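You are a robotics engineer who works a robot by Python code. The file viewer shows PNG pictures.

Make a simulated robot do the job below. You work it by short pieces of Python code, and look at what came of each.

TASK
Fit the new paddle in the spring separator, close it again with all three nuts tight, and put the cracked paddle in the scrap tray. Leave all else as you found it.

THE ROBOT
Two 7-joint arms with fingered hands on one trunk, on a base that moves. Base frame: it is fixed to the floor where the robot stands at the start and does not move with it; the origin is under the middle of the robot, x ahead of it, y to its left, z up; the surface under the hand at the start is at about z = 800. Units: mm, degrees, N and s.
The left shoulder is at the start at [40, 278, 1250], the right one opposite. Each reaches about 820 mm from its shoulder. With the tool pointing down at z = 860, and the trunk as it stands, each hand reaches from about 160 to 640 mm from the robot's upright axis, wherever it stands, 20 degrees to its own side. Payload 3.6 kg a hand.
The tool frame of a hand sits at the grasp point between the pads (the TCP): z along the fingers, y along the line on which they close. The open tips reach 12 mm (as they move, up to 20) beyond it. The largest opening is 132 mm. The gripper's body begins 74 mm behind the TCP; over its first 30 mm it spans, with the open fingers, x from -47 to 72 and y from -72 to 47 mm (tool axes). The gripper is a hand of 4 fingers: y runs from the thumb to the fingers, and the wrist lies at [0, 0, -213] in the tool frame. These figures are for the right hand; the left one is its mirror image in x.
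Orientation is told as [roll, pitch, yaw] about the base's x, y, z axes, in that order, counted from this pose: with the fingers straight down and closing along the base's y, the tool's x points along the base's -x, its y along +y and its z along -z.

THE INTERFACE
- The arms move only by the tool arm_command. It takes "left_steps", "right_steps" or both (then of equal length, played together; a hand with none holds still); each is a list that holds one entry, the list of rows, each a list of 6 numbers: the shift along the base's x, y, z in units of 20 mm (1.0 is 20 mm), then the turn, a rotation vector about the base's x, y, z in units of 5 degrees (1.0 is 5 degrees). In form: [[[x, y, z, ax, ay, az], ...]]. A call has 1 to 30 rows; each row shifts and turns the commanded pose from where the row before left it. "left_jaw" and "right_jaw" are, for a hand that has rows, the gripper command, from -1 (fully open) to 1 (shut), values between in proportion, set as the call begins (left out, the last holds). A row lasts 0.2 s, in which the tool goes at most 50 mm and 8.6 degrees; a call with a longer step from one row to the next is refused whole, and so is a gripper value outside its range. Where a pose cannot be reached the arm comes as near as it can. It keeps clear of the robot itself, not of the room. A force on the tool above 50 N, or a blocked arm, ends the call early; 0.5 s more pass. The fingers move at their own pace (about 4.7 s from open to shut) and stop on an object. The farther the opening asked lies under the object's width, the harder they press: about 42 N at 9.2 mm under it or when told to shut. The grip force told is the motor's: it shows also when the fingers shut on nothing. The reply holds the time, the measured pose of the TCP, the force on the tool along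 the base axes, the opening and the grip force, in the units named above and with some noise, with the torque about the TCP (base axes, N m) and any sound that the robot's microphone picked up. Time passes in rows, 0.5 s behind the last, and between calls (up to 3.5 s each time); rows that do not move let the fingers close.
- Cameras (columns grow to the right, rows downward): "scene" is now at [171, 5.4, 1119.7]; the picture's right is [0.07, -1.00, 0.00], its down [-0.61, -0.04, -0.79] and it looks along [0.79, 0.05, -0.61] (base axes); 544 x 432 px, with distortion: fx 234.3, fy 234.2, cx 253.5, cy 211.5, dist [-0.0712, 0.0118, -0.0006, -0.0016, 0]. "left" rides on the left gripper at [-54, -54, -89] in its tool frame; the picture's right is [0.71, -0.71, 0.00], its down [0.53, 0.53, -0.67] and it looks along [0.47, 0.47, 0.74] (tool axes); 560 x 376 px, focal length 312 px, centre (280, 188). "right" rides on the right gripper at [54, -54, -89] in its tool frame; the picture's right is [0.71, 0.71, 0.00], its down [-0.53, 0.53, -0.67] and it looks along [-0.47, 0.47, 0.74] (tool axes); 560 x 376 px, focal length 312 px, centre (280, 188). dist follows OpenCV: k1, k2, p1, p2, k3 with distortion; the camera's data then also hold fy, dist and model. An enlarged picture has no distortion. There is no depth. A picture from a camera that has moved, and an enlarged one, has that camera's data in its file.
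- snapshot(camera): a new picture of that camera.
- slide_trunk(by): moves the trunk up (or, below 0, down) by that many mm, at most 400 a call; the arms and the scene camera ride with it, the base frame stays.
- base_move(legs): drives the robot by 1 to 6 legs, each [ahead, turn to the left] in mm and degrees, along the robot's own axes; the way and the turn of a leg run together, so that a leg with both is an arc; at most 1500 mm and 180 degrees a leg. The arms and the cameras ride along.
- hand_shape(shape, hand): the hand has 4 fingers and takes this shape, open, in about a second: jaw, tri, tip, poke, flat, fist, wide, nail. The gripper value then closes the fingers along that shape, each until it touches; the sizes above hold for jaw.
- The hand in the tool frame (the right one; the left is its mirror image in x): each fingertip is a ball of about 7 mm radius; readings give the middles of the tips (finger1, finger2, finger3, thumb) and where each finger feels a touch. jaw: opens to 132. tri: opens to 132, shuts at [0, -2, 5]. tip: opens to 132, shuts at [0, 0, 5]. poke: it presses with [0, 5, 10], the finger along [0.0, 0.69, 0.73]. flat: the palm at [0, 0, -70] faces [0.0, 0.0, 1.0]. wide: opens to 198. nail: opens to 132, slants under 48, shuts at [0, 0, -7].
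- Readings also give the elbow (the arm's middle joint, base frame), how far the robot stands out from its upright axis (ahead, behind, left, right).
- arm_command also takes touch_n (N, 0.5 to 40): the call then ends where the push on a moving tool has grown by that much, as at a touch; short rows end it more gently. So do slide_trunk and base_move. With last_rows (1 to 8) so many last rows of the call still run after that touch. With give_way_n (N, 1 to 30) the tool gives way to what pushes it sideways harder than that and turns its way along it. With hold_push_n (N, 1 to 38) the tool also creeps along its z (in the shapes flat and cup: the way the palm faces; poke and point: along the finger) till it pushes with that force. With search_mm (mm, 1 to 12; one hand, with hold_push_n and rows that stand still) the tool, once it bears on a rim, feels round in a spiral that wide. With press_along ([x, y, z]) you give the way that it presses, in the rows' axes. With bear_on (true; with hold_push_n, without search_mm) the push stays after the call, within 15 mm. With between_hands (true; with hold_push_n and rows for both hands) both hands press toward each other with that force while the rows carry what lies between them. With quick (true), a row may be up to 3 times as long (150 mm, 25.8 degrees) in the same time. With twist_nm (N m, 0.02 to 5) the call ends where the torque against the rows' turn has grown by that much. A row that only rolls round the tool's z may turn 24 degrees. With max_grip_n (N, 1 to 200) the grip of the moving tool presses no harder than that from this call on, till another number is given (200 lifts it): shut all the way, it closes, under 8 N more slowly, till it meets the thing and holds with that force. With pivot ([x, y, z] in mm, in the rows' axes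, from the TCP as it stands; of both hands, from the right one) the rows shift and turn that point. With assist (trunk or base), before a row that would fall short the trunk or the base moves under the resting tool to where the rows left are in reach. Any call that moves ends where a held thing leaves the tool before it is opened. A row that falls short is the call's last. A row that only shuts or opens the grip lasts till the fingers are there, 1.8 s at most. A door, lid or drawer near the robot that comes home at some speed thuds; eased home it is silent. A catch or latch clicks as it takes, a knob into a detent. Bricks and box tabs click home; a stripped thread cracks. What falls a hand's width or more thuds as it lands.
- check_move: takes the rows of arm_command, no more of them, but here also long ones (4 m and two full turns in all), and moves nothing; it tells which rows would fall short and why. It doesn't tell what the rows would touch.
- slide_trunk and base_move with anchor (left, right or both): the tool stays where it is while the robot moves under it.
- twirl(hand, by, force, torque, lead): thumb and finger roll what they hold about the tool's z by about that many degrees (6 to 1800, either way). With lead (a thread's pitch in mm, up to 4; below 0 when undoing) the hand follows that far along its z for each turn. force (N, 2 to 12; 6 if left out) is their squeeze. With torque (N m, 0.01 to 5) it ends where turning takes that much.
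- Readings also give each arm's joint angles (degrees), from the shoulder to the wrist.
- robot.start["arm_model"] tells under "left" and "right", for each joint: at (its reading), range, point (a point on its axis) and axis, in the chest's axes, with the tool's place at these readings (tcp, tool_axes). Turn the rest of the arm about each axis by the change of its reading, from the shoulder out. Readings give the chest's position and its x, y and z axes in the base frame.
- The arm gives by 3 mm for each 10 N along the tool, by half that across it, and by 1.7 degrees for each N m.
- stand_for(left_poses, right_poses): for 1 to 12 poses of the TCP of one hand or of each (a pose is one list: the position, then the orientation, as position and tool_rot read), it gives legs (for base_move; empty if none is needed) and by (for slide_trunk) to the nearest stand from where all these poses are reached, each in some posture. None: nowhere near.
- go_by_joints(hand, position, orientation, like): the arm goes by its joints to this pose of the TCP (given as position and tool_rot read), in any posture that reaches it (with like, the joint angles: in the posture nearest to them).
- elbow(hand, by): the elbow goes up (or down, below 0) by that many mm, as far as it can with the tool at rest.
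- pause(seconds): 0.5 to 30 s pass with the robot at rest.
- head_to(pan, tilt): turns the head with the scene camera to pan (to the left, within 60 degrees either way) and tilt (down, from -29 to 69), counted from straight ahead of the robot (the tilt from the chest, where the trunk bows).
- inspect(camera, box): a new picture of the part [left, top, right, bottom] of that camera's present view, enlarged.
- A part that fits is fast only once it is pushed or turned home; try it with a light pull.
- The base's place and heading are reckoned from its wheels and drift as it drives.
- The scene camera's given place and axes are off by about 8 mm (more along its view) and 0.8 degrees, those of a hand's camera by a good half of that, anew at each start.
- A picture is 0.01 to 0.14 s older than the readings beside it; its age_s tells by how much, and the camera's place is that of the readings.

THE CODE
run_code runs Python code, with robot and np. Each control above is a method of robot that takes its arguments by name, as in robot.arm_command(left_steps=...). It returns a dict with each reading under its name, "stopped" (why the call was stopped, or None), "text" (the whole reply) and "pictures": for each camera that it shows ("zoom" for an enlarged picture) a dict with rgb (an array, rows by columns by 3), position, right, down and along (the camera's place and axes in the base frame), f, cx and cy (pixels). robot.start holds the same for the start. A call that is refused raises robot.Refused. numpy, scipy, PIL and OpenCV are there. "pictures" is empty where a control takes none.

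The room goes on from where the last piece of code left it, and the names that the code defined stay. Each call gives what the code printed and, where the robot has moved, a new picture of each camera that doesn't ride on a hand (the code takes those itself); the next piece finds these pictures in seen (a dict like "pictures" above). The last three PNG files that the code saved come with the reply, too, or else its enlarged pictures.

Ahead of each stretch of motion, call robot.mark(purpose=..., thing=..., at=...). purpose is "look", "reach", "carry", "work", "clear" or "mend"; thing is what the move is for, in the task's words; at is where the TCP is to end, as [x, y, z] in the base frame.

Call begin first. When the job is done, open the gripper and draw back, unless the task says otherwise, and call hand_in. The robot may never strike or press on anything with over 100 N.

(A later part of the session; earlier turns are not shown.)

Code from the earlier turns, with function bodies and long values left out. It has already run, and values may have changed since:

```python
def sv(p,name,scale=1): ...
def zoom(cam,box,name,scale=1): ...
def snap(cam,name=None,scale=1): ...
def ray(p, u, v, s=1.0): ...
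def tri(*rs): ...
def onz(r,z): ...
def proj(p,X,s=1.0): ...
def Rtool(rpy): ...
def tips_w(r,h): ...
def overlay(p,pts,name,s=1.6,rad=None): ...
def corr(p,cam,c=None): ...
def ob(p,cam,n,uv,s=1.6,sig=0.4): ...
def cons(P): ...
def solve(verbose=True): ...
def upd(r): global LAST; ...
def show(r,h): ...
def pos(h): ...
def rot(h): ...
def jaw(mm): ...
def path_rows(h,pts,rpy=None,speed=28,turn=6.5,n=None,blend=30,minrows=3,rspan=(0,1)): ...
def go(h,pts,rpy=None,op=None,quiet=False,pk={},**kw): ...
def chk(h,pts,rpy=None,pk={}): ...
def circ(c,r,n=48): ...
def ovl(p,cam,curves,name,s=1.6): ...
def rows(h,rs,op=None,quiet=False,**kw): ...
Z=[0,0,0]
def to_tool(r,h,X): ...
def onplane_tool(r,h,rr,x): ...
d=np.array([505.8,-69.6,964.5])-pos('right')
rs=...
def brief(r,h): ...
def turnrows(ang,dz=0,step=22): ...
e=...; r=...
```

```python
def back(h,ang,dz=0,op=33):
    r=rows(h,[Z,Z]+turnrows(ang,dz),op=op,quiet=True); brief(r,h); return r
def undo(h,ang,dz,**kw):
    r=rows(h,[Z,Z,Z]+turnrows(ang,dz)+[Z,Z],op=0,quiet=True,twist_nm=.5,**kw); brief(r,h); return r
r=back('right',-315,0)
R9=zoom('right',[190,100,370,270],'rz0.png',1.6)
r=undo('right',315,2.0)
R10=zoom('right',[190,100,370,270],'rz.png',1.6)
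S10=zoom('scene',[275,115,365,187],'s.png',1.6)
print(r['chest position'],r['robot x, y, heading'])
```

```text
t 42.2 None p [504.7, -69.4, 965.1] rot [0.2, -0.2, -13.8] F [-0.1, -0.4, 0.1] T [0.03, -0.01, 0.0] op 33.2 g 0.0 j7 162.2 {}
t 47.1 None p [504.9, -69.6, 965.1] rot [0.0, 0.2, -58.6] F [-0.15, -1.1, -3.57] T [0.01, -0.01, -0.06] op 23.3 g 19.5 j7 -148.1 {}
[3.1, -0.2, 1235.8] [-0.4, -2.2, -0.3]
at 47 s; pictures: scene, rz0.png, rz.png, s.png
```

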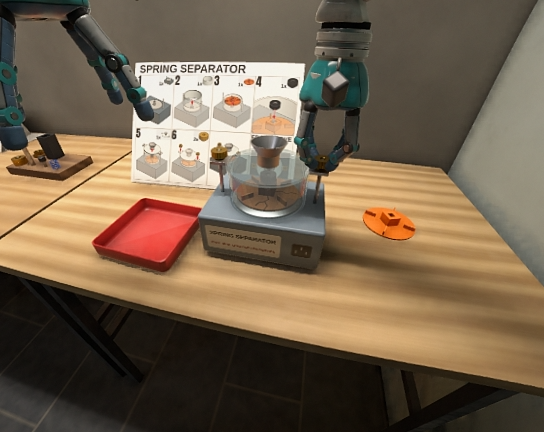

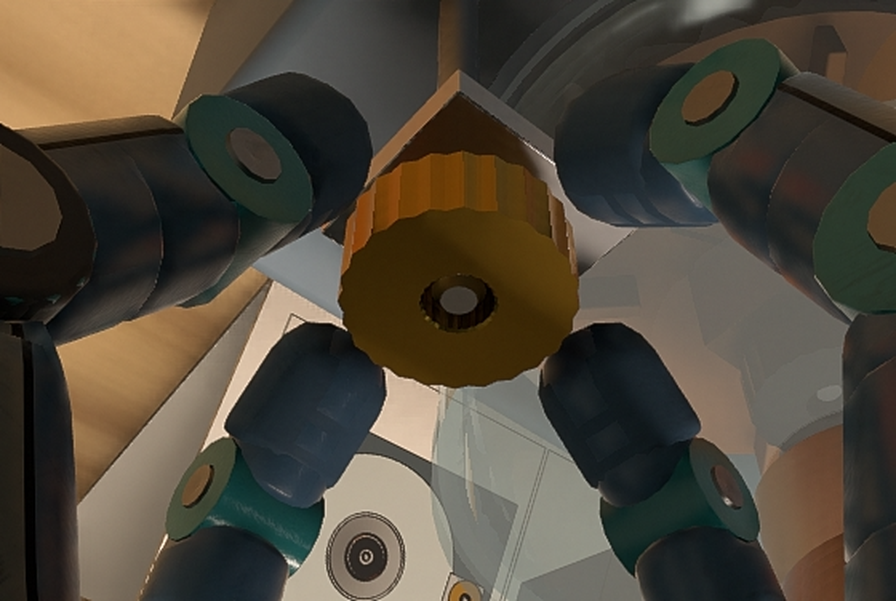

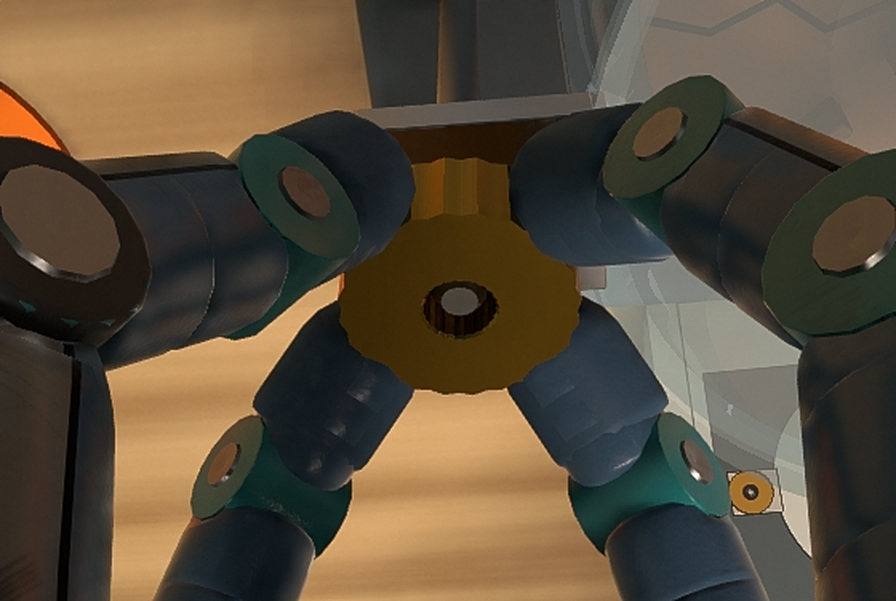

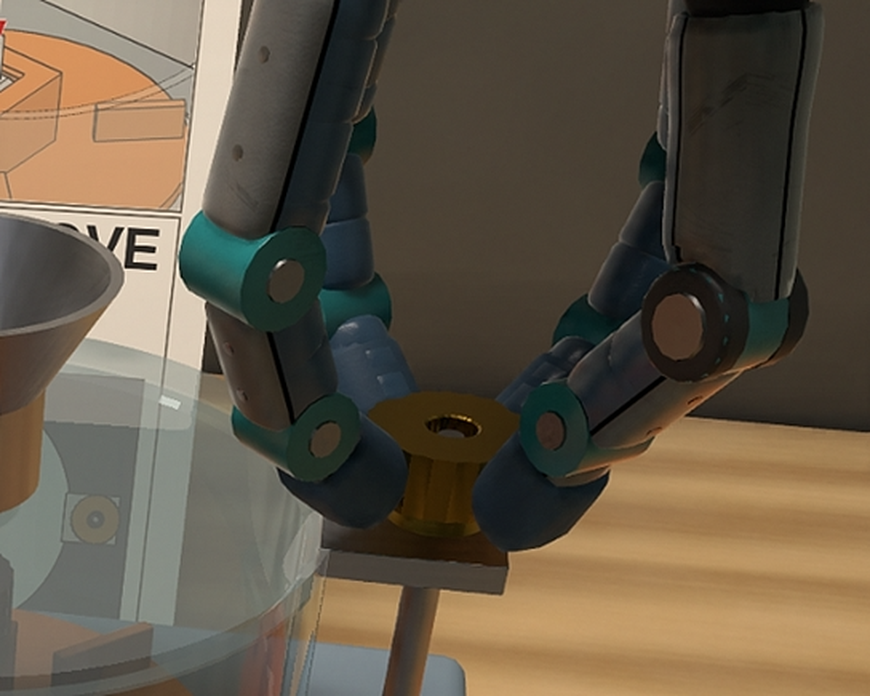

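```python
tot=32+60+205+315
for i in range(6):
    back('right',-315,-1.1)
    r=undo('right',315,2.0); tot+=315
    if r['stopped'] or r['right_mean force'][2]>-1.8: break
print(tot)
R10=zoom('right',[190,100,370,270],'rz.png',1.6)
S10=zoom('scene',[275,115,365,187],'s.png',1.6)
```

```text
t 51.8 None p [504.2, -69.6, 965.0] rot [0.3, 0.1, -13.8] F [0.4, 0.1, -0.4] T [-0.03, -0.05, 0.01] op 31.8 g 0.0 j7 162.6 {}
t 57.0 None p [504.2, -69.6, 965.6] rot [0.1, 0.0, -58.3] F [-2.58, 0.12, -1.89] T [-0.02, 0.05, -0.03] op 21.4 g 20.0 j7 -148.2 {}
t 61.7 None p [504.4, -69.5, 964.9] rot [0.3, -0.1, -13.6] F [0.0, 0.0, 0.4] T [0.01, 0.03, 0.02] op 33.5 g 0.1 j7 162.7 {}
t 67.4 None p [507.6, -69.8, 966.5] rot [0.0, 0.0, -58.6] F [-0.76, 0.16, -0.78] T [0.04, -0.01, 0.02] op 23.8 g 19.6 j7 -147.8 {}
1242
at 67 s; pictures: scene, rz.png, s.png
```

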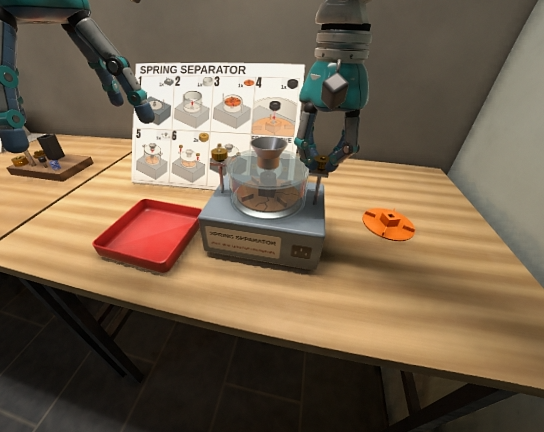

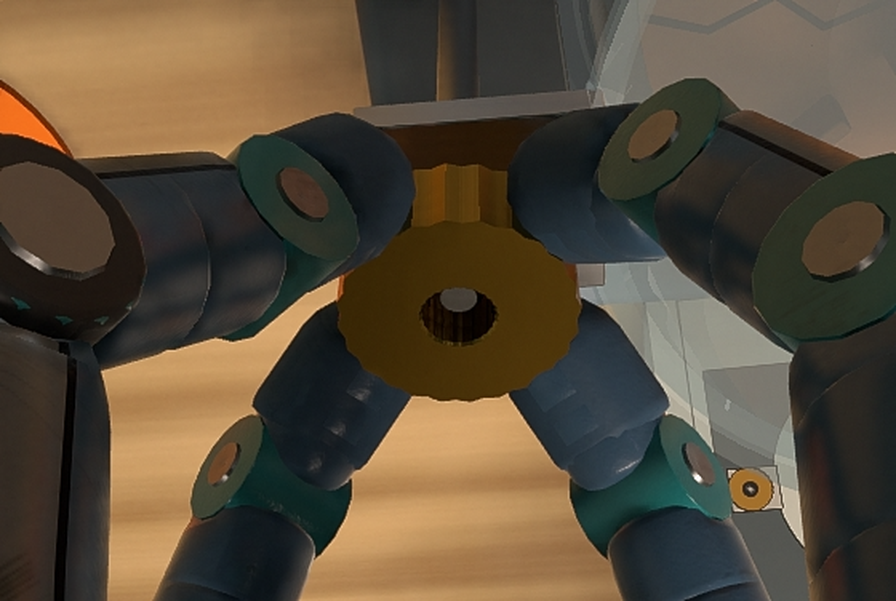

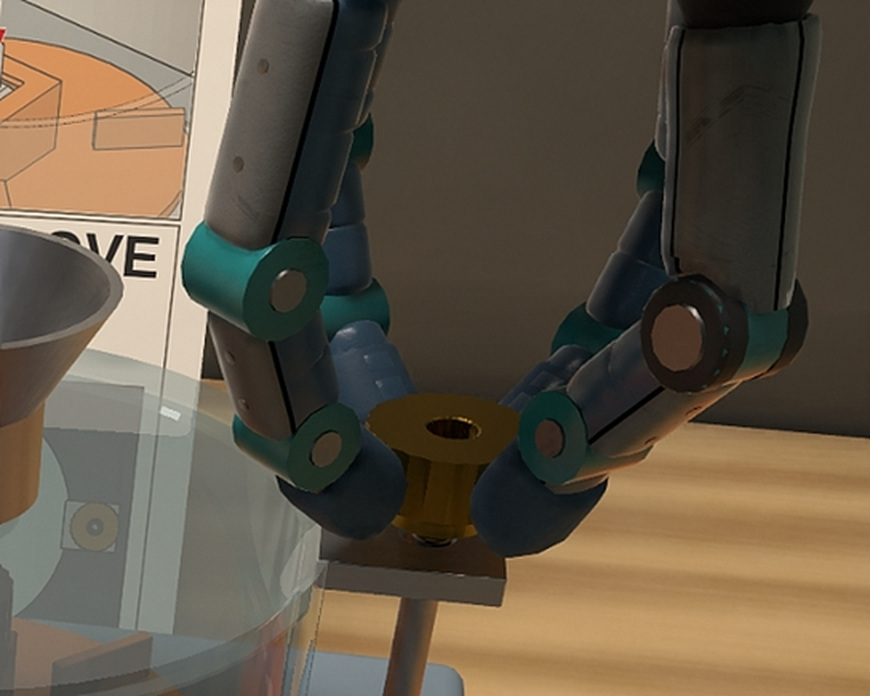

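```python
r=rows('right',[[0,0,.7]]*4+[[0,0,2.5]]*6,touch_n=3.5); print(r['chest position'])
S10=zoom('scene',[275,115,365,187],'s.png',1.6)
R10=zoom('right',[190,100,370,270],'rz.png',1.6)
```

```text
t 68.9 stopped: stopped in row 5 (right hand): the force on the tool changed by as much as was asked; the commanded pose now lies on the row's line, as far along as the tool got
   right_position [507.6, -69.8, 966.4]
   right_tool_rot [0.0, 0.0, -58.6]
   right_force [-0.9, 0.6, 0.4]
   right_wrist_torque [0.02, 0.03, 0.01]
   right_opening 23.8
   right_grip_force 20.1
   right_fingertips [[16.4, 0.4, 4.7], [0.7, 17.3, 3.9], [-16.8, 0.1, 5.4], [0.7, -17.4, 3.9]]
   right_touch [[13.0, -0.2, 5.9], [0.2, 12.9, 4.8], [-13.5, 0.1, 5.3], [0.1, -12.9, 3.5]]
   right_joint angles [88.5, 27.5, -89.2, 74.6, -84.4, 74.3, -147.9]
   right_elbow [353.3, -304.3, 1254.5]
  * right joints allow a turn about the tool's z of [350.0, -20.0]
  * stopped in row 5 (right hand) the force on the tool changed by as much as was asked; the commanded pose now lies on the row's line, as far along as the tool got
[2.9, -0.1, 1237.6]
at 69 s; pictures: scene, s.png, rz.png
```

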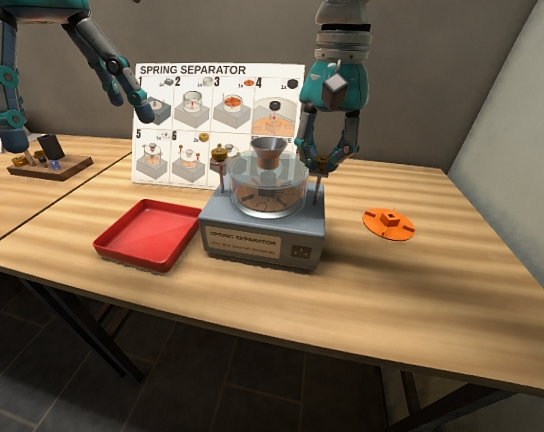

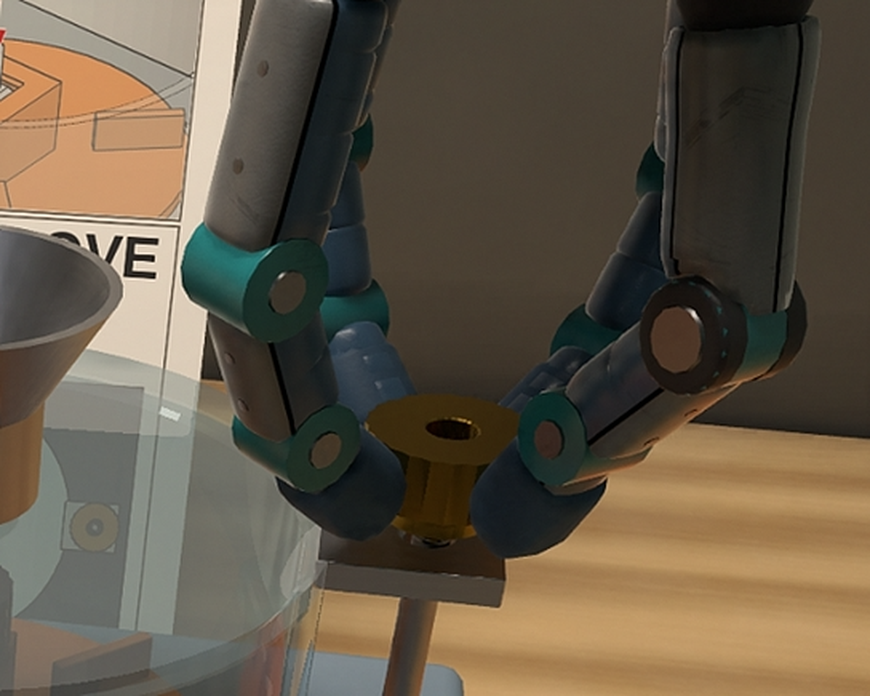

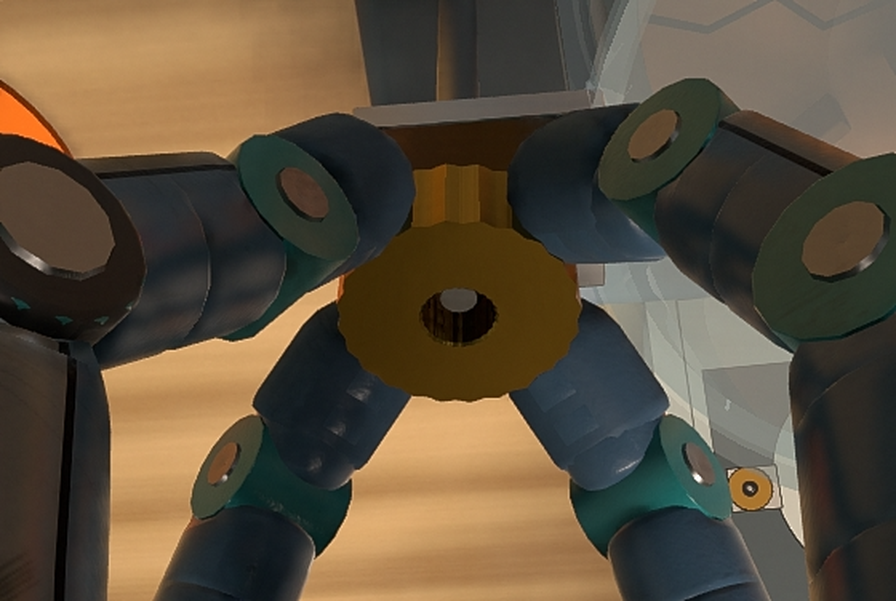

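```python
def unscrew(h,z0,tot,nmax,ang=315,first_dz=0.8,pull=3.0):
    bz=first_dz
    for i in range(nmax):
        rb=back(h,-ang,bz)
        r=undo(h,ang,pull); tot+=ang
        F=r.get(h+'_mean force',r[h+'_force'])[2]; zexp=z0+tot/360
        print('   turns %.1f  z-zexp %.1f'%(tot/360,r[h+'_position'][2]-zexp))
        if r['stopped'] or F>-1.5: break
        bz=-(pull-ang/360)+0.7*(zexp+.3-r[h+'_position'][2])
    return tot,r
tot,r=unscrew('right',964,tot,5)
R10=zoom('right',[190,100,370,270],'rz.png',1.6)
S10=zoom('scene',[275,115,365,187],'s.png',1.6)
```

```text
t 74.2 None p [505.7, -69.2, 967.3] rot [0.2, 0.2, -13.5] F [-0.3, 0.4, -0.6] T [-0.01, 0.0, 0.02] op 32.1 g 0.0 j7 163.9 {}
t 79.5 None p [506.1, -69.7, 970.6] rot [0.3, 0.0, -58.6] F [-0.2, -0.02, -0.47] T [0.01, 0.0, 0.01] op 22.1 g 14.2 j7 -147.9 {}
   turns 4.3  z-zexp 2.3
at 80 s; pictures: scene, rz.png, s.png
```

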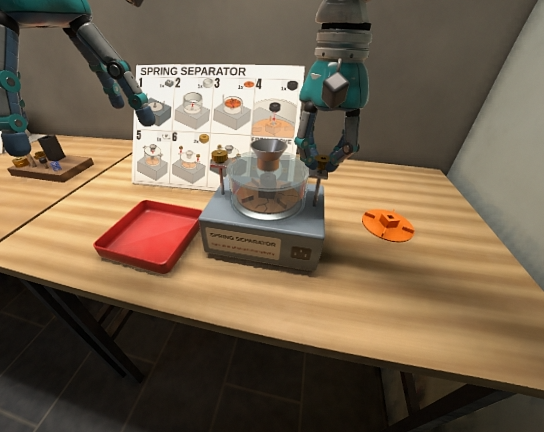

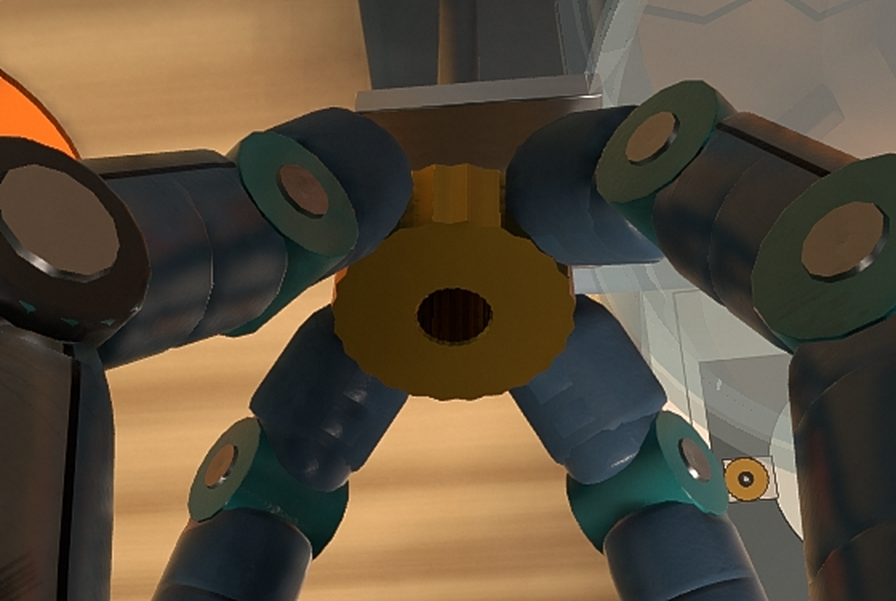

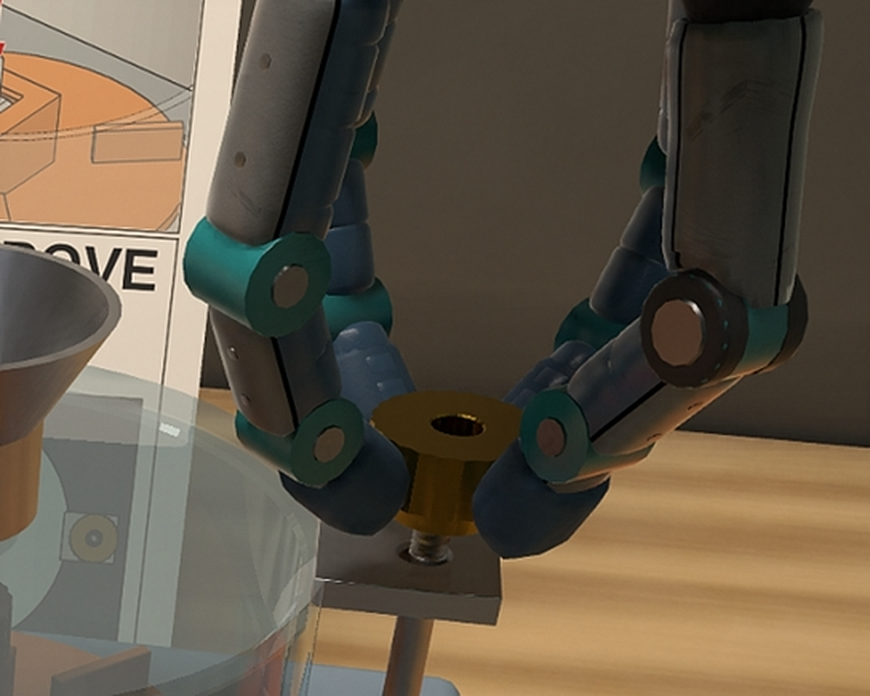

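```python
robot.mark(purpose='carry',thing='right brass nut',at=[452,-168,818])
r=rows('right',[[0,0,1.5]]+[[0,0,4]]*4,touch_n=4,quiet=True); brief(r,'right')
if not r['stopped']:
    Rp=zoom('right',[190,40,370,230],'rz.png',1.6); Sp=zoom('scene',[275,115,365,187],'s0.png',1.6)
    r=go('right',[[503,-78,1000],[452,-168,990],[452,-168,840]],[0,0,-58.6],pk=dict(blend=45))
    S11=zoom('scene',[300,160,460,300],'s.png',1.6)
```

```text
t 81.0 None p [506.2, -69.3, 988.2] rot [0.3, 0.0, -58.6] F [0.5, -0.5, -0.4] T [-0.04, 0.03, 0.0] op 22.1 g 14.4 j7 -147.9 {}
t 84.1 stopped: None
   right_position [451.0, -167.3, 839.2]
   right_tool_rot [-0.1, 0.2, -58.5]
   right_force [-0.2, 0.2, 0.1]
   right_wrist_torque [0.0, 0.02, -0.04]
   right_opening 22.1
   right_grip_force 14.1
   right_fingertips [[16.2, -0.4, 5.2], [0.5, 16.7, 5.5], [-18.0, -0.1, 5.4], [-0.2, -17.7, 5.9]]
   right_touch [[12.0, -0.5, 4.1], [1.2, 12.3, 5.3], [-14.0, 0.0, 5.4], [-0.5, -14.1, 5.5]]
   right_joint angles [74.3, 38.8, -96.7, 88.8, -98.4, 61.3, -143.8]
   right_elbow [329.8, -389.3, 1195.8]
  * right joints allow a turn about the tool's z of [350.0, -20.0]
at 84 s; pictures: scene, rz.png, s0.png, s.png
```

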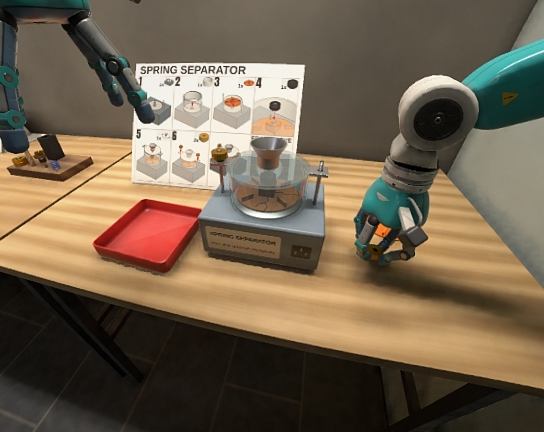

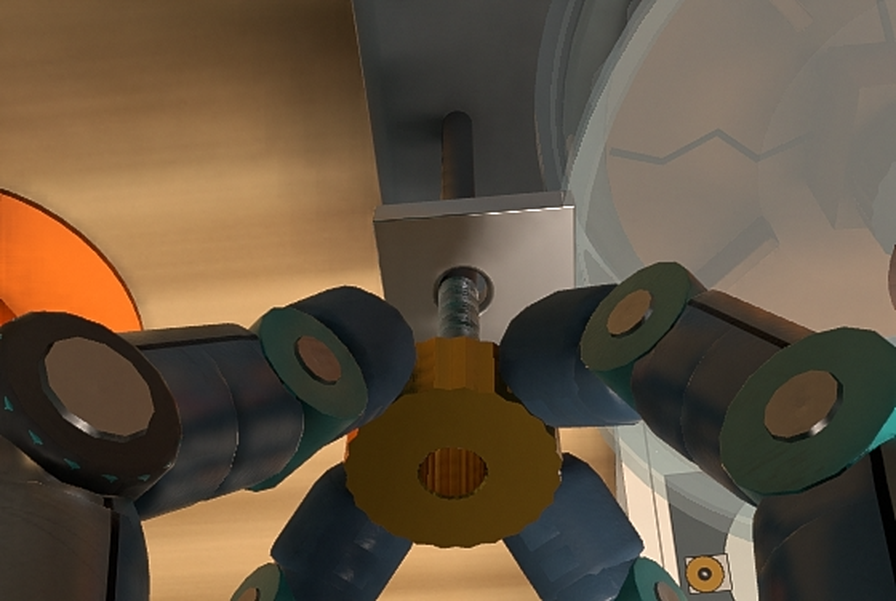

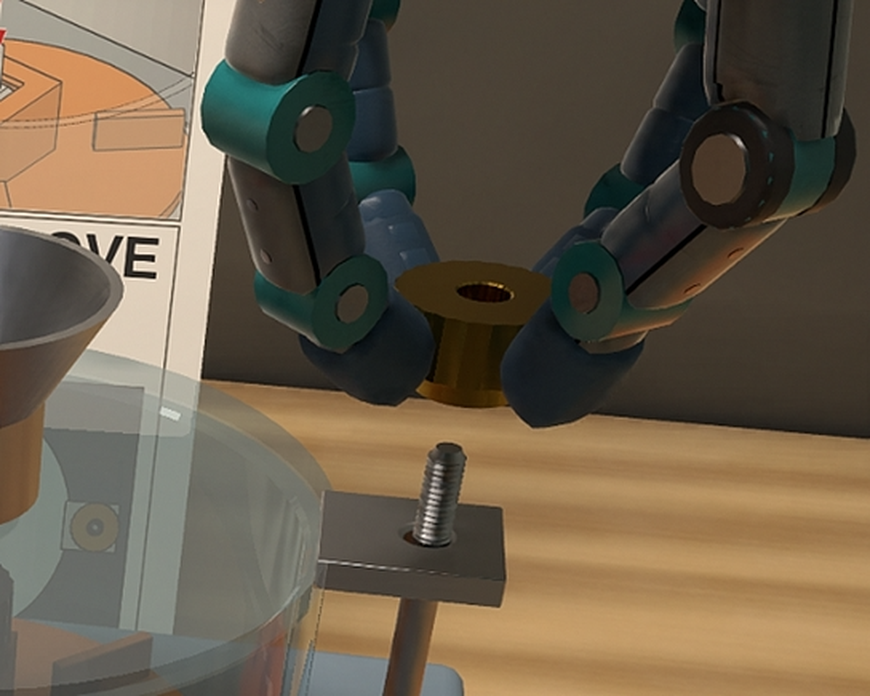

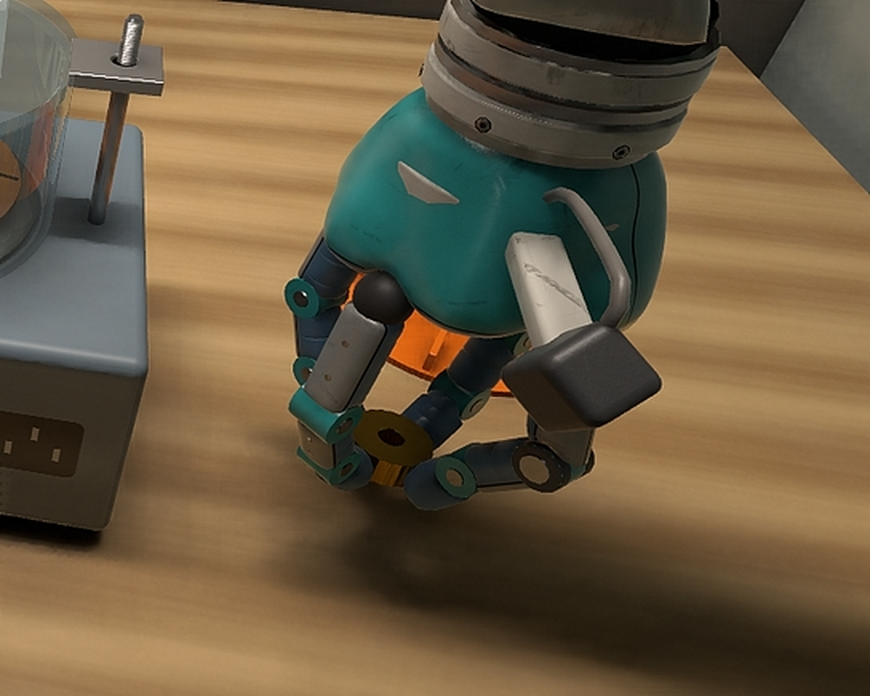

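```python
r=rows('right',[[0,0,-4]]*3+[[0,0,-2]]*12,touch_n=2.5)
S11=zoom('scene',[330,220,430,300],'s.png',1.6)
R11=snap('right','r.png',1.6); r11=r
```

```text
t 87.0 stopped: stopped in row 12 (right hand): the force on the tool changed by as much as was asked; the commanded pose now lies on the row's line, as far along as the tool got
   right_position [452.4, -167.1, 815.4]
   right_tool_rot [-0.1, 0.2, -58.5]
   right_force [0.5, 0.9, -0.9]
   right_wrist_torque [0.03, -0.02, -0.02]
   right_opening 21.8
   right_grip_force 17.0
   right_fingertips [[16.2, -0.4, 5.2], [0.5, 16.7, 5.5], [-17.6, -0.8, 4.6], [-0.2, -17.7, 5.9]]
   right_touch [[12.3, -0.6, 4.7], [-0.1, 12.8, 4.7], [-14.3, 0.1, 5.1], [-0.2, -14.2, 4.1]]
   right_joint angles [72.0, 36.8, -97.5, 85.5, -99.8, 59.4, -144.7]
   right_elbow [327.9, -380.1, 1181.0]
  * right joints allow a turn about the tool's z of [350.0, -20.0]
  * stopped in row 12 (right hand) the force on the tool changed by as much as was asked; the commanded pose now lies on the row's line, as far along as the tool got
at 87 s; pictures: scene, s.png, r.png
```

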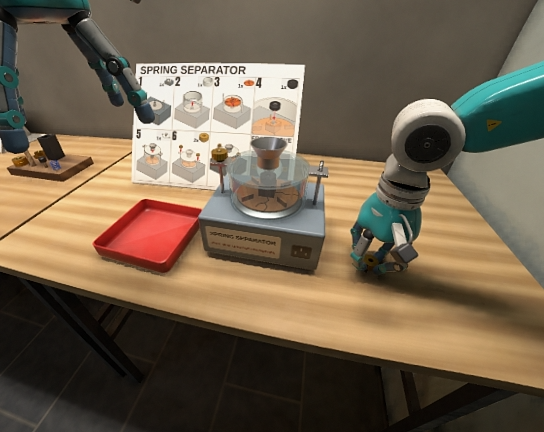

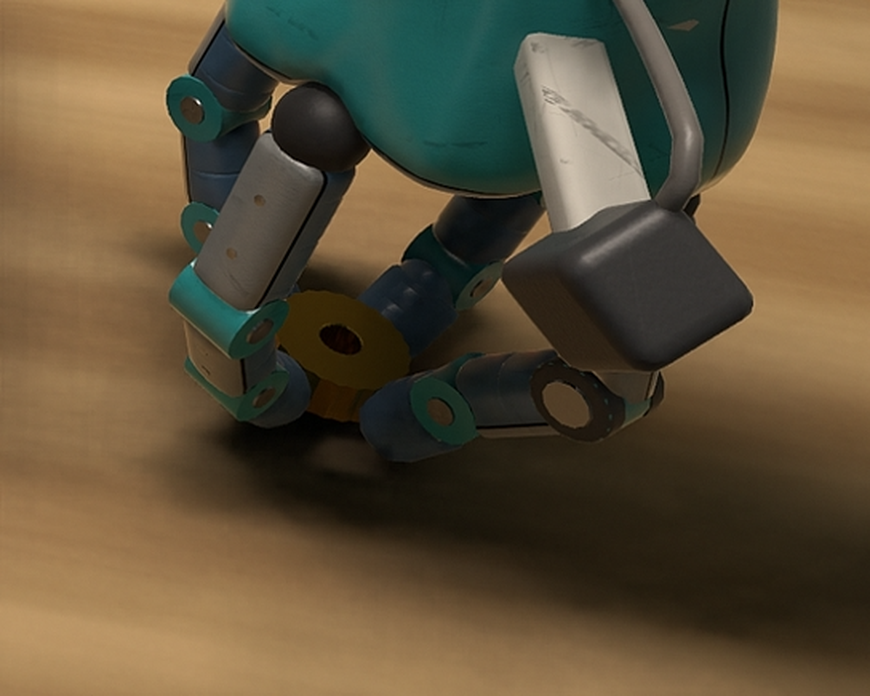

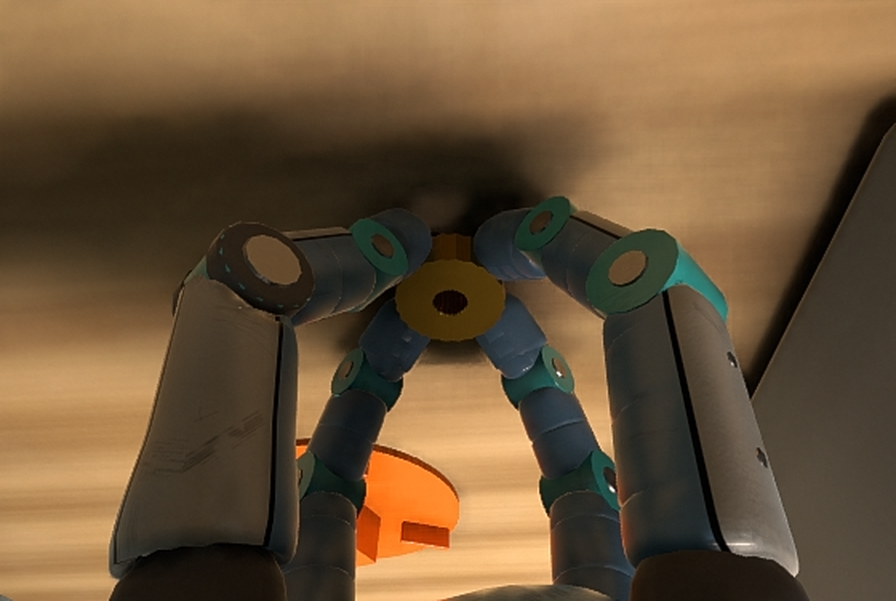

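```python
robot.mark(purpose='clear',thing='right brass nut',at=[455,-170,1020])
r=rows('right',[[0,0,-.5],Z,Z],op=42,quiet=True); brief(r,'right')
NR=pos('right').copy(); R12=zoom('right',[190,100,370,270],'rz.png',1.6)
def go2(lp,lr,rp,rr,lop=None,rop=None,n=16,lk={},rk={},**kw):
    a=dict(left_steps=[path_rows('left',lp,lr,n=n,**lk)],right_steps=[path_rows('right',rp,rr,n=n,**rk)])
    if lop is not None:a['left_jaw']=jaw(lop)
    if rop is not None:a['right_jaw']=jaw(rop)
    r=upd(robot.arm_command(**a,**kw)); brief(r,'left'); brief(r,'right'); return r
robot.mark(purpose='reach',thing='left brass nut',at=[529.5,88.6,964.5])
r=go2([[529.5,88.6,1040],[529.5,88.6,1000]],[0,0,-135],[[NR[0],NR[1],900],[455,-170,1020]],[0,0,-58.5],lop=35,n=22,lk=dict(blend=35))
print(r['left_joint angles'],r['chest position'],[ (k,r[k]) for k in r if 'allow' in k])
rl1=r
L1=zoom('left',[150,60,430,330],'lz.png',1.6)
S12=zoom('scene',[160,90,290,194],'s.png',1.6)
```

```text
t 88.5 None p [451.2, -168.2, 814.4] rot [-0.1, 0.2, -58.5] F [0.2, -0.24, 0.13] T [0.01, -0.01, 0.0] op 42.1 g 0.1 j7 -144.8 {}
t 93.9 None p [527.3, 88.5, 1001.3] rot [-0.1, -0.3, -134.8] F [-0.1, 0.4, 0.8] T [0.01, 0.02, -0.02] op 35.3 g 0.0 j7 -166.7 {}
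t 93.9 None p [455.2, -168.3, 1018.6] rot [-0.2, 0.1, -58.5] F [-0.2, 0.1, -1.5] T [0.0, -0.02, 0.04] op 42.1 g 0.1 j7 -144.2 {}
[79.8, 27.1, -68.1, 70.9, -97.5, 90.6, -166.7] [4.9, 0.9, 1238.3] [("left joints allow a turn about the tool's z of", [0.0, -350.0]), ("right joints allow a turn about the tool's z of", [320.0, -20.0])]
at 94 s; pictures: scene, rz.png, lz.png, s.png
```

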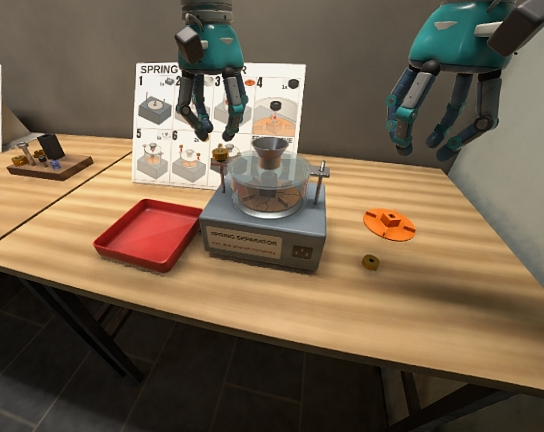

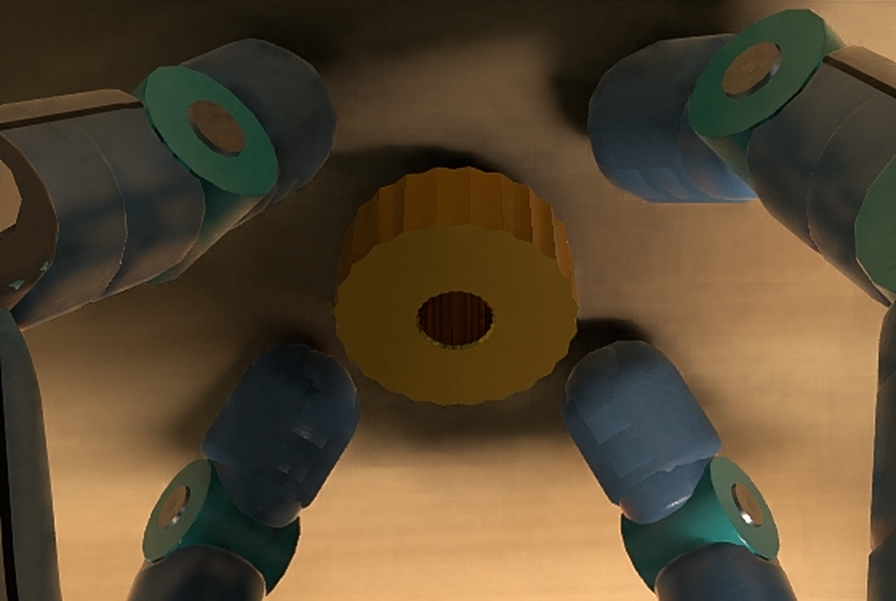

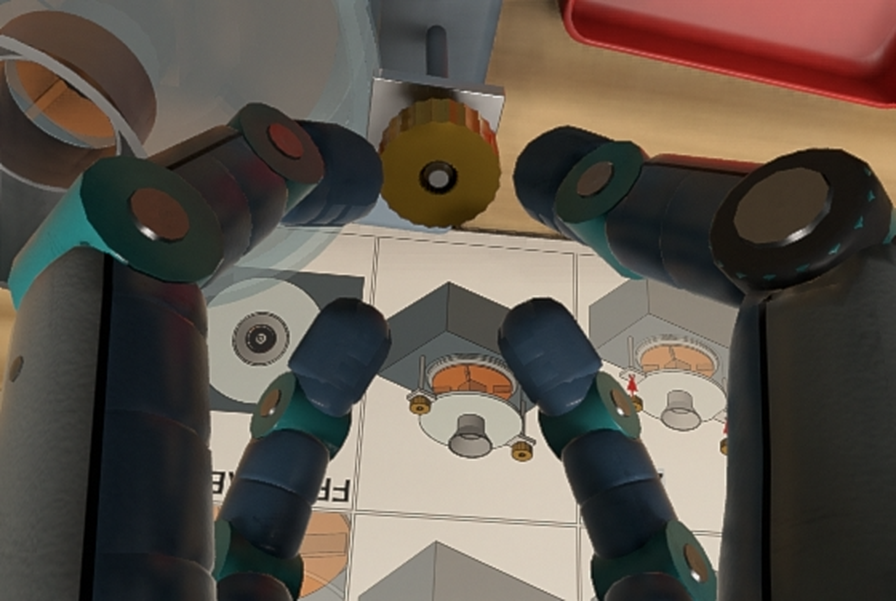

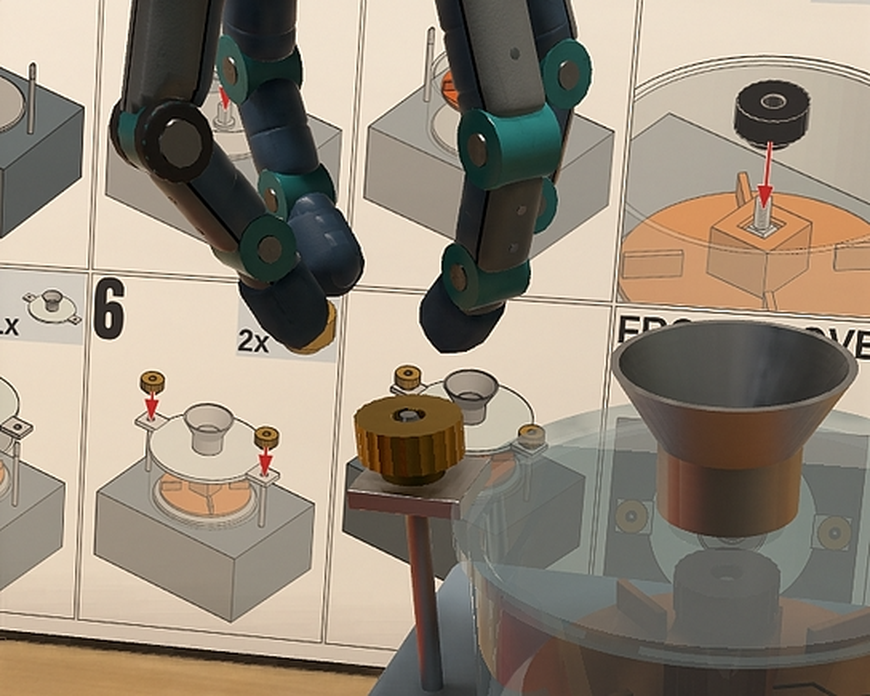

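```python
tl1=tips_w(rl1,'left'); print(rl1['left_fingertips'])
for X,uv in zip(tl1,[(335,170),(350,337),(538,337),(562,173)]): ob(L1,'left',X,uv,sig=1.0)
ob(L1,'left','nutL',(438,178),sig=1.5); ob(L1,'left','postLb',(436,35),sig=1.5)
solve()
q=corr(L1,'left'); print(onz(ray(q,438,178,1.6),964),onz(ray(q,436,35,1.6),885.4),pos('left'))
print(L1['position']-Rtool(rot('left'))@[-54,-54,-89])
```

```text
[[-24.4, -0.5, 5.4], [-0.4, 23.8, 5.7], [24.4, -0.5, 5.0], [0.5, -23.8, 5.1]]
scene [-0.33, 0.81, 14.39, 0.23, -0.62, -0.33] +- [2.2 1.7 0.9 0.3 0.3 0.2]
right [-1.88, -3.4, -2.88, 0.18, -0.26, -0.17] +- [0.6 0.5 0.9 0.1 0.1 0.2]
left [-1.59, -2.78, 3.51, 0.35, -0.0, 0.05] +- [0.8 1.1 2.4 0.4 0.3 0.3]
nutR [506.1 -69.9 964. ] +- [0.5 0.4 0.6]
nutL [529.8  88.4 964.1] +- [0.7 0.6 0.6]
funnel [517.7   8.9 983.5] +- [0.8 0.5 0.7]
black [518.    9.3 929.4] +- [0.5 0.5 0.7]
postRb [506.  -69.9 885.7] +- [0.6 0.5 0.8]
postLb [529.8  88.5 885.7] +- [0.7 0.6 0.9]
ct [432.7 -73.3 882.3] +- [1.6 1.2 2.4]
cb [432.3 -73.6 806.6] +- [1.9 1.4 3.6]
tab [491.5 -79.3 949.1] +- [0.6 0.5 0.6]
big: [(7, 'scene', 'black', [0.3, 1.0]), (11, 'right', 'postLb', [-0.6, 2.3]), (18, 'scene', 'x', [3.6, 0.2]), (19, 'scene', 'x', [3.5, -0.1]), (25, 'right', 'x', [3.0, -1.5]), (26, 'right', 'x', [3.8, 1.1]), (27, 'right', 'nutR', [-0.3, -0.9]), (29, 'right', 'tab', [-0.1, -0.9]), (36, 'scene', 'x', [-0.9, 3.5]), (39, 'right', 'nutR', [0.1, 0.5]), (40, 'right', 'tab', [0.1, 0.7]), (45, 'right', 'x', [1.3, 1.8])]
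[530.7  87.9 964. ] [531.9  88.2 885.4] [ 527.3   88.5 1001.3]
[ 528.5   86.8 1001. ]
at 94 s; pictures: none, as the robot has not moved
```

```python
r=rows('left',[[1,-.2,-4,0,0,2.5],[1,-.2,-5,0,0,2.5]]+[[0,0,-5]]*4+[[0,0,-4],[0,0,-3]],touch_n=5)
L2=zoom('left',[190,100,370,270],'lz.png',1.6); rl2=r
S13=zoom('scene',[175,110,265,182],'s.png',1.6)
```

```text
t 95.9 stopped: None
   left_position [529.2, 88.4, 964.6]
   left_tool_rot [-0.3, -0.1, -129.9]
   left_force [0.1, 0.3, 0.1]
   left_wrist_torque [0.0, 0.01, 0.0]
   left_opening 35.3
   left_grip_force 0.0
   left_fingertips [[-24.4, -0.5, 5.4], [-0.4, 23.8, 5.7], [24.4, -0.5, 5.0], [0.5, -23.8, 5.1]]
   left_joint angles [77.1, 25.3, -69.9, 68.5, -99.7, 87.3, -163.0]
   left_elbow [348.8, 312.8, 1199.1]
  * left joints allow a turn about the tool's z of [10.0, -350.0]
  * the right forearm leant on something, up to 19 N
at 96 s; pictures: scene, lz.png, s.png
```

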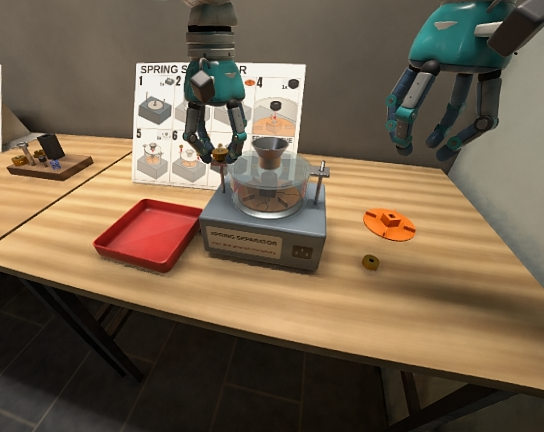

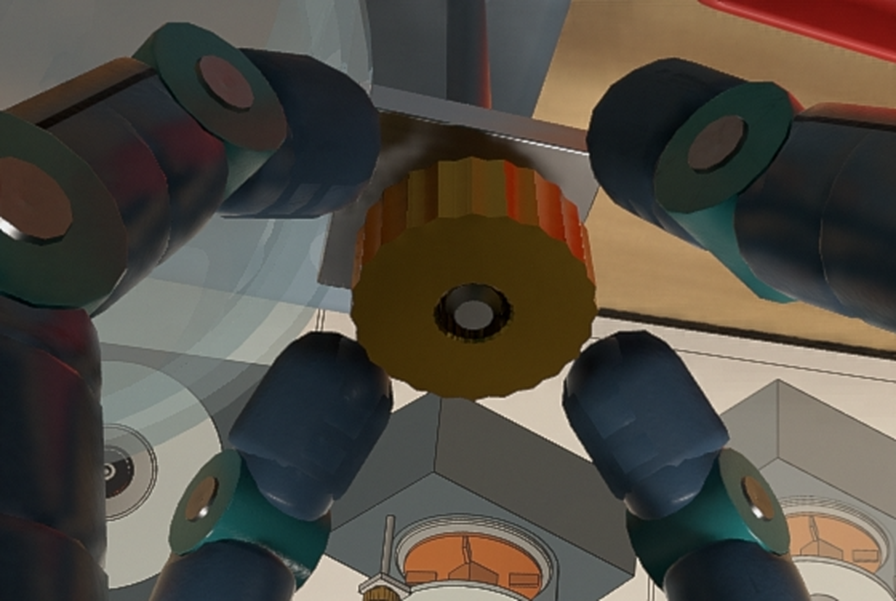

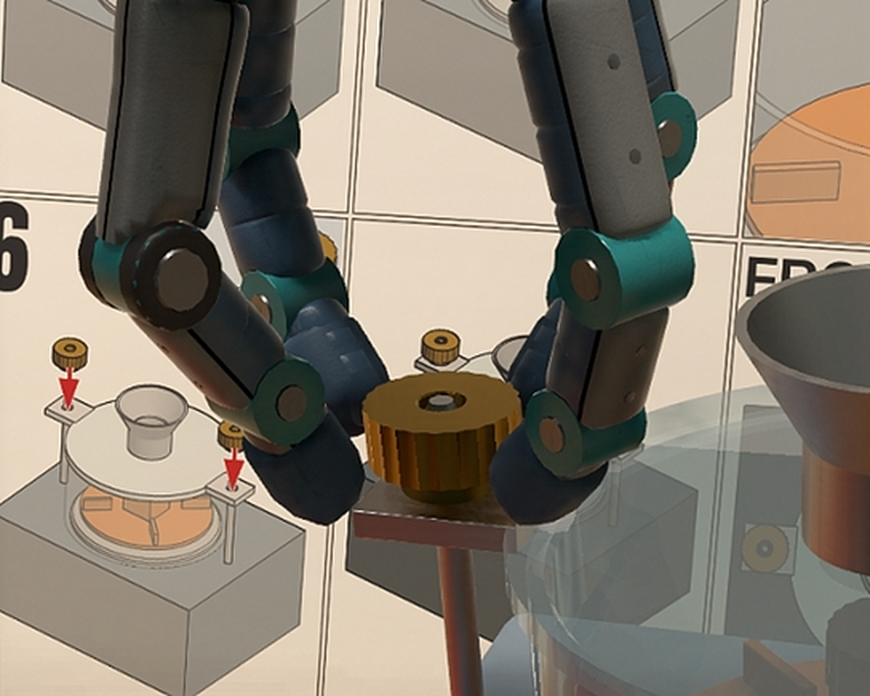

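```python
print(rl2['text']); print('----'); print(rl1['text'])
S=snap('scene','s.png',2); R=snap('right','r.png',1.6)
```

```text
time: 95.9
left_position: [529.2, 88.4, 964.6]
left_tool_rot: [-0.3, -0.1, -129.9]
left_force: [0.1, 0.3, 0.1]
left_wrist_torque: [0.0, 0.01, 0.0]
left_opening: 35.3
left_grip_force: 0.0
left_shape: jaw
left_fingertips: [[-24.4, -0.5, 5.4], [-0.4, 23.8, 5.7], [24.4, -0.5, 5.0], [0.5, -23.8, 5.1]]
left_joint angles: [77.1, 25.3, -69.9, 68.5, -99.7, 87.3, -163.0]
left_elbow: [348.8, 312.8, 1199.1]
right_position: [455.2, -168.3, 1018.6]
right_tool_rot: [-0.2, 0.1, -58.5]
right_force: [-1.2, 0.4, 0.6]
right_wrist_torque: [0.01, -0.03, -0.03]
right_opening: 42.1
right_grip_force: 0.2
right_shape: jaw
right_fingertips: [[27.1, 0.8, 4.6], [0.7, 26.8, 4.6], [-27.5, -0.1, 4.9], [0.3, -27.9, 5.3]]
right_joint angles: [89.2, 50.3, -86.9, 100.9, -83.9, 76.6, -144.2]
right_elbow: [318.4, -417.5, 1297.3]
left joints allow a turn about the tool's z of: [10.0, -350.0]
the right forearm leant on something, up to 19 N
trunk travel left (down, up): [-515.0, 160.0]
robot x, y, heading: [-0.4, -2.2, -0.3]
stands out: [581.0, 259.0, 381.0, 484.0]
chest position: [4.9, 0.9, 1238.3]
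chest axes: [[1.0, 0.0002, -0.0097], [-0.0002, 1.0, -0.0021], [0.0097, 0.0021, 1.0]]
head pan, tilt: [3.8, 37.4]
----
time: 93.9
left_position: [527.3, 88.5, 1001.3]
left_tool_rot: [-0.1, -0.3, -134.8]
left_force: [-0.1, 0.4, 0.8]
left_wrist_torque: [0.01, 0.02, -0.02]
left_opening: 35.3
left_grip_force: 0.0
left_shape: jaw
left_fingertips: [[-24.4, -0.5, 5.4], [-0.4, 23.8, 5.7], [24.4, -0.5, 5.0], [0.5, -23.8, 5.1]]
left_joint angles: [79.8, 27.1, -68.1, 70.9, -97.5, 90.6, -166.7]
left_elbow: [349.7, 313.3, 1216.7]
right_position: [455.2, -168.3, 1018.6]
right_tool_rot: [-0.2, 0.1, -58.5]
right_force: [-0.2, 0.1, -1.5]
right_wrist_torque: [0.0, -0.02, 0.04]
right_opening: 42.1
right_grip_force: 0.1
right_shape: jaw
right_fingertips: [[27.1, 0.8, 4.6], [0.7, 26.8, 4.6], [-27.5, -0.1, 4.9], [0.3, -27.9, 5.3]]
right_joint angles: [89.2, 50.3, -86.9, 100.9, -83.9, 76.6, -144.2]
right_elbow: [318.4, -417.5, 1297.3]
left joints allow a turn about the tool's z of: [0.0, -350.0]
right joints allow a turn about the tool's z of: [320.0, -20.0]
the right forearm leant on something, up to 22 N
trunk travel left (down, up): [-515.0, 160.0]
robot x, y, heading: [-0.4, -2.2, -0.3]
stands out: [579.0, 259.0, 387.0, 484.0]
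chest position: [4.9, 0.9, 1238.3]
chest axes: [[1.0, 0.0002, -0.0097], [-0.0002, 1.0, -0.0021], [0.0097, 0.0021, 1.0]]
head pan, tilt: [3.8, 37.4]
at 96 s; pictures: s.png, r.png
```

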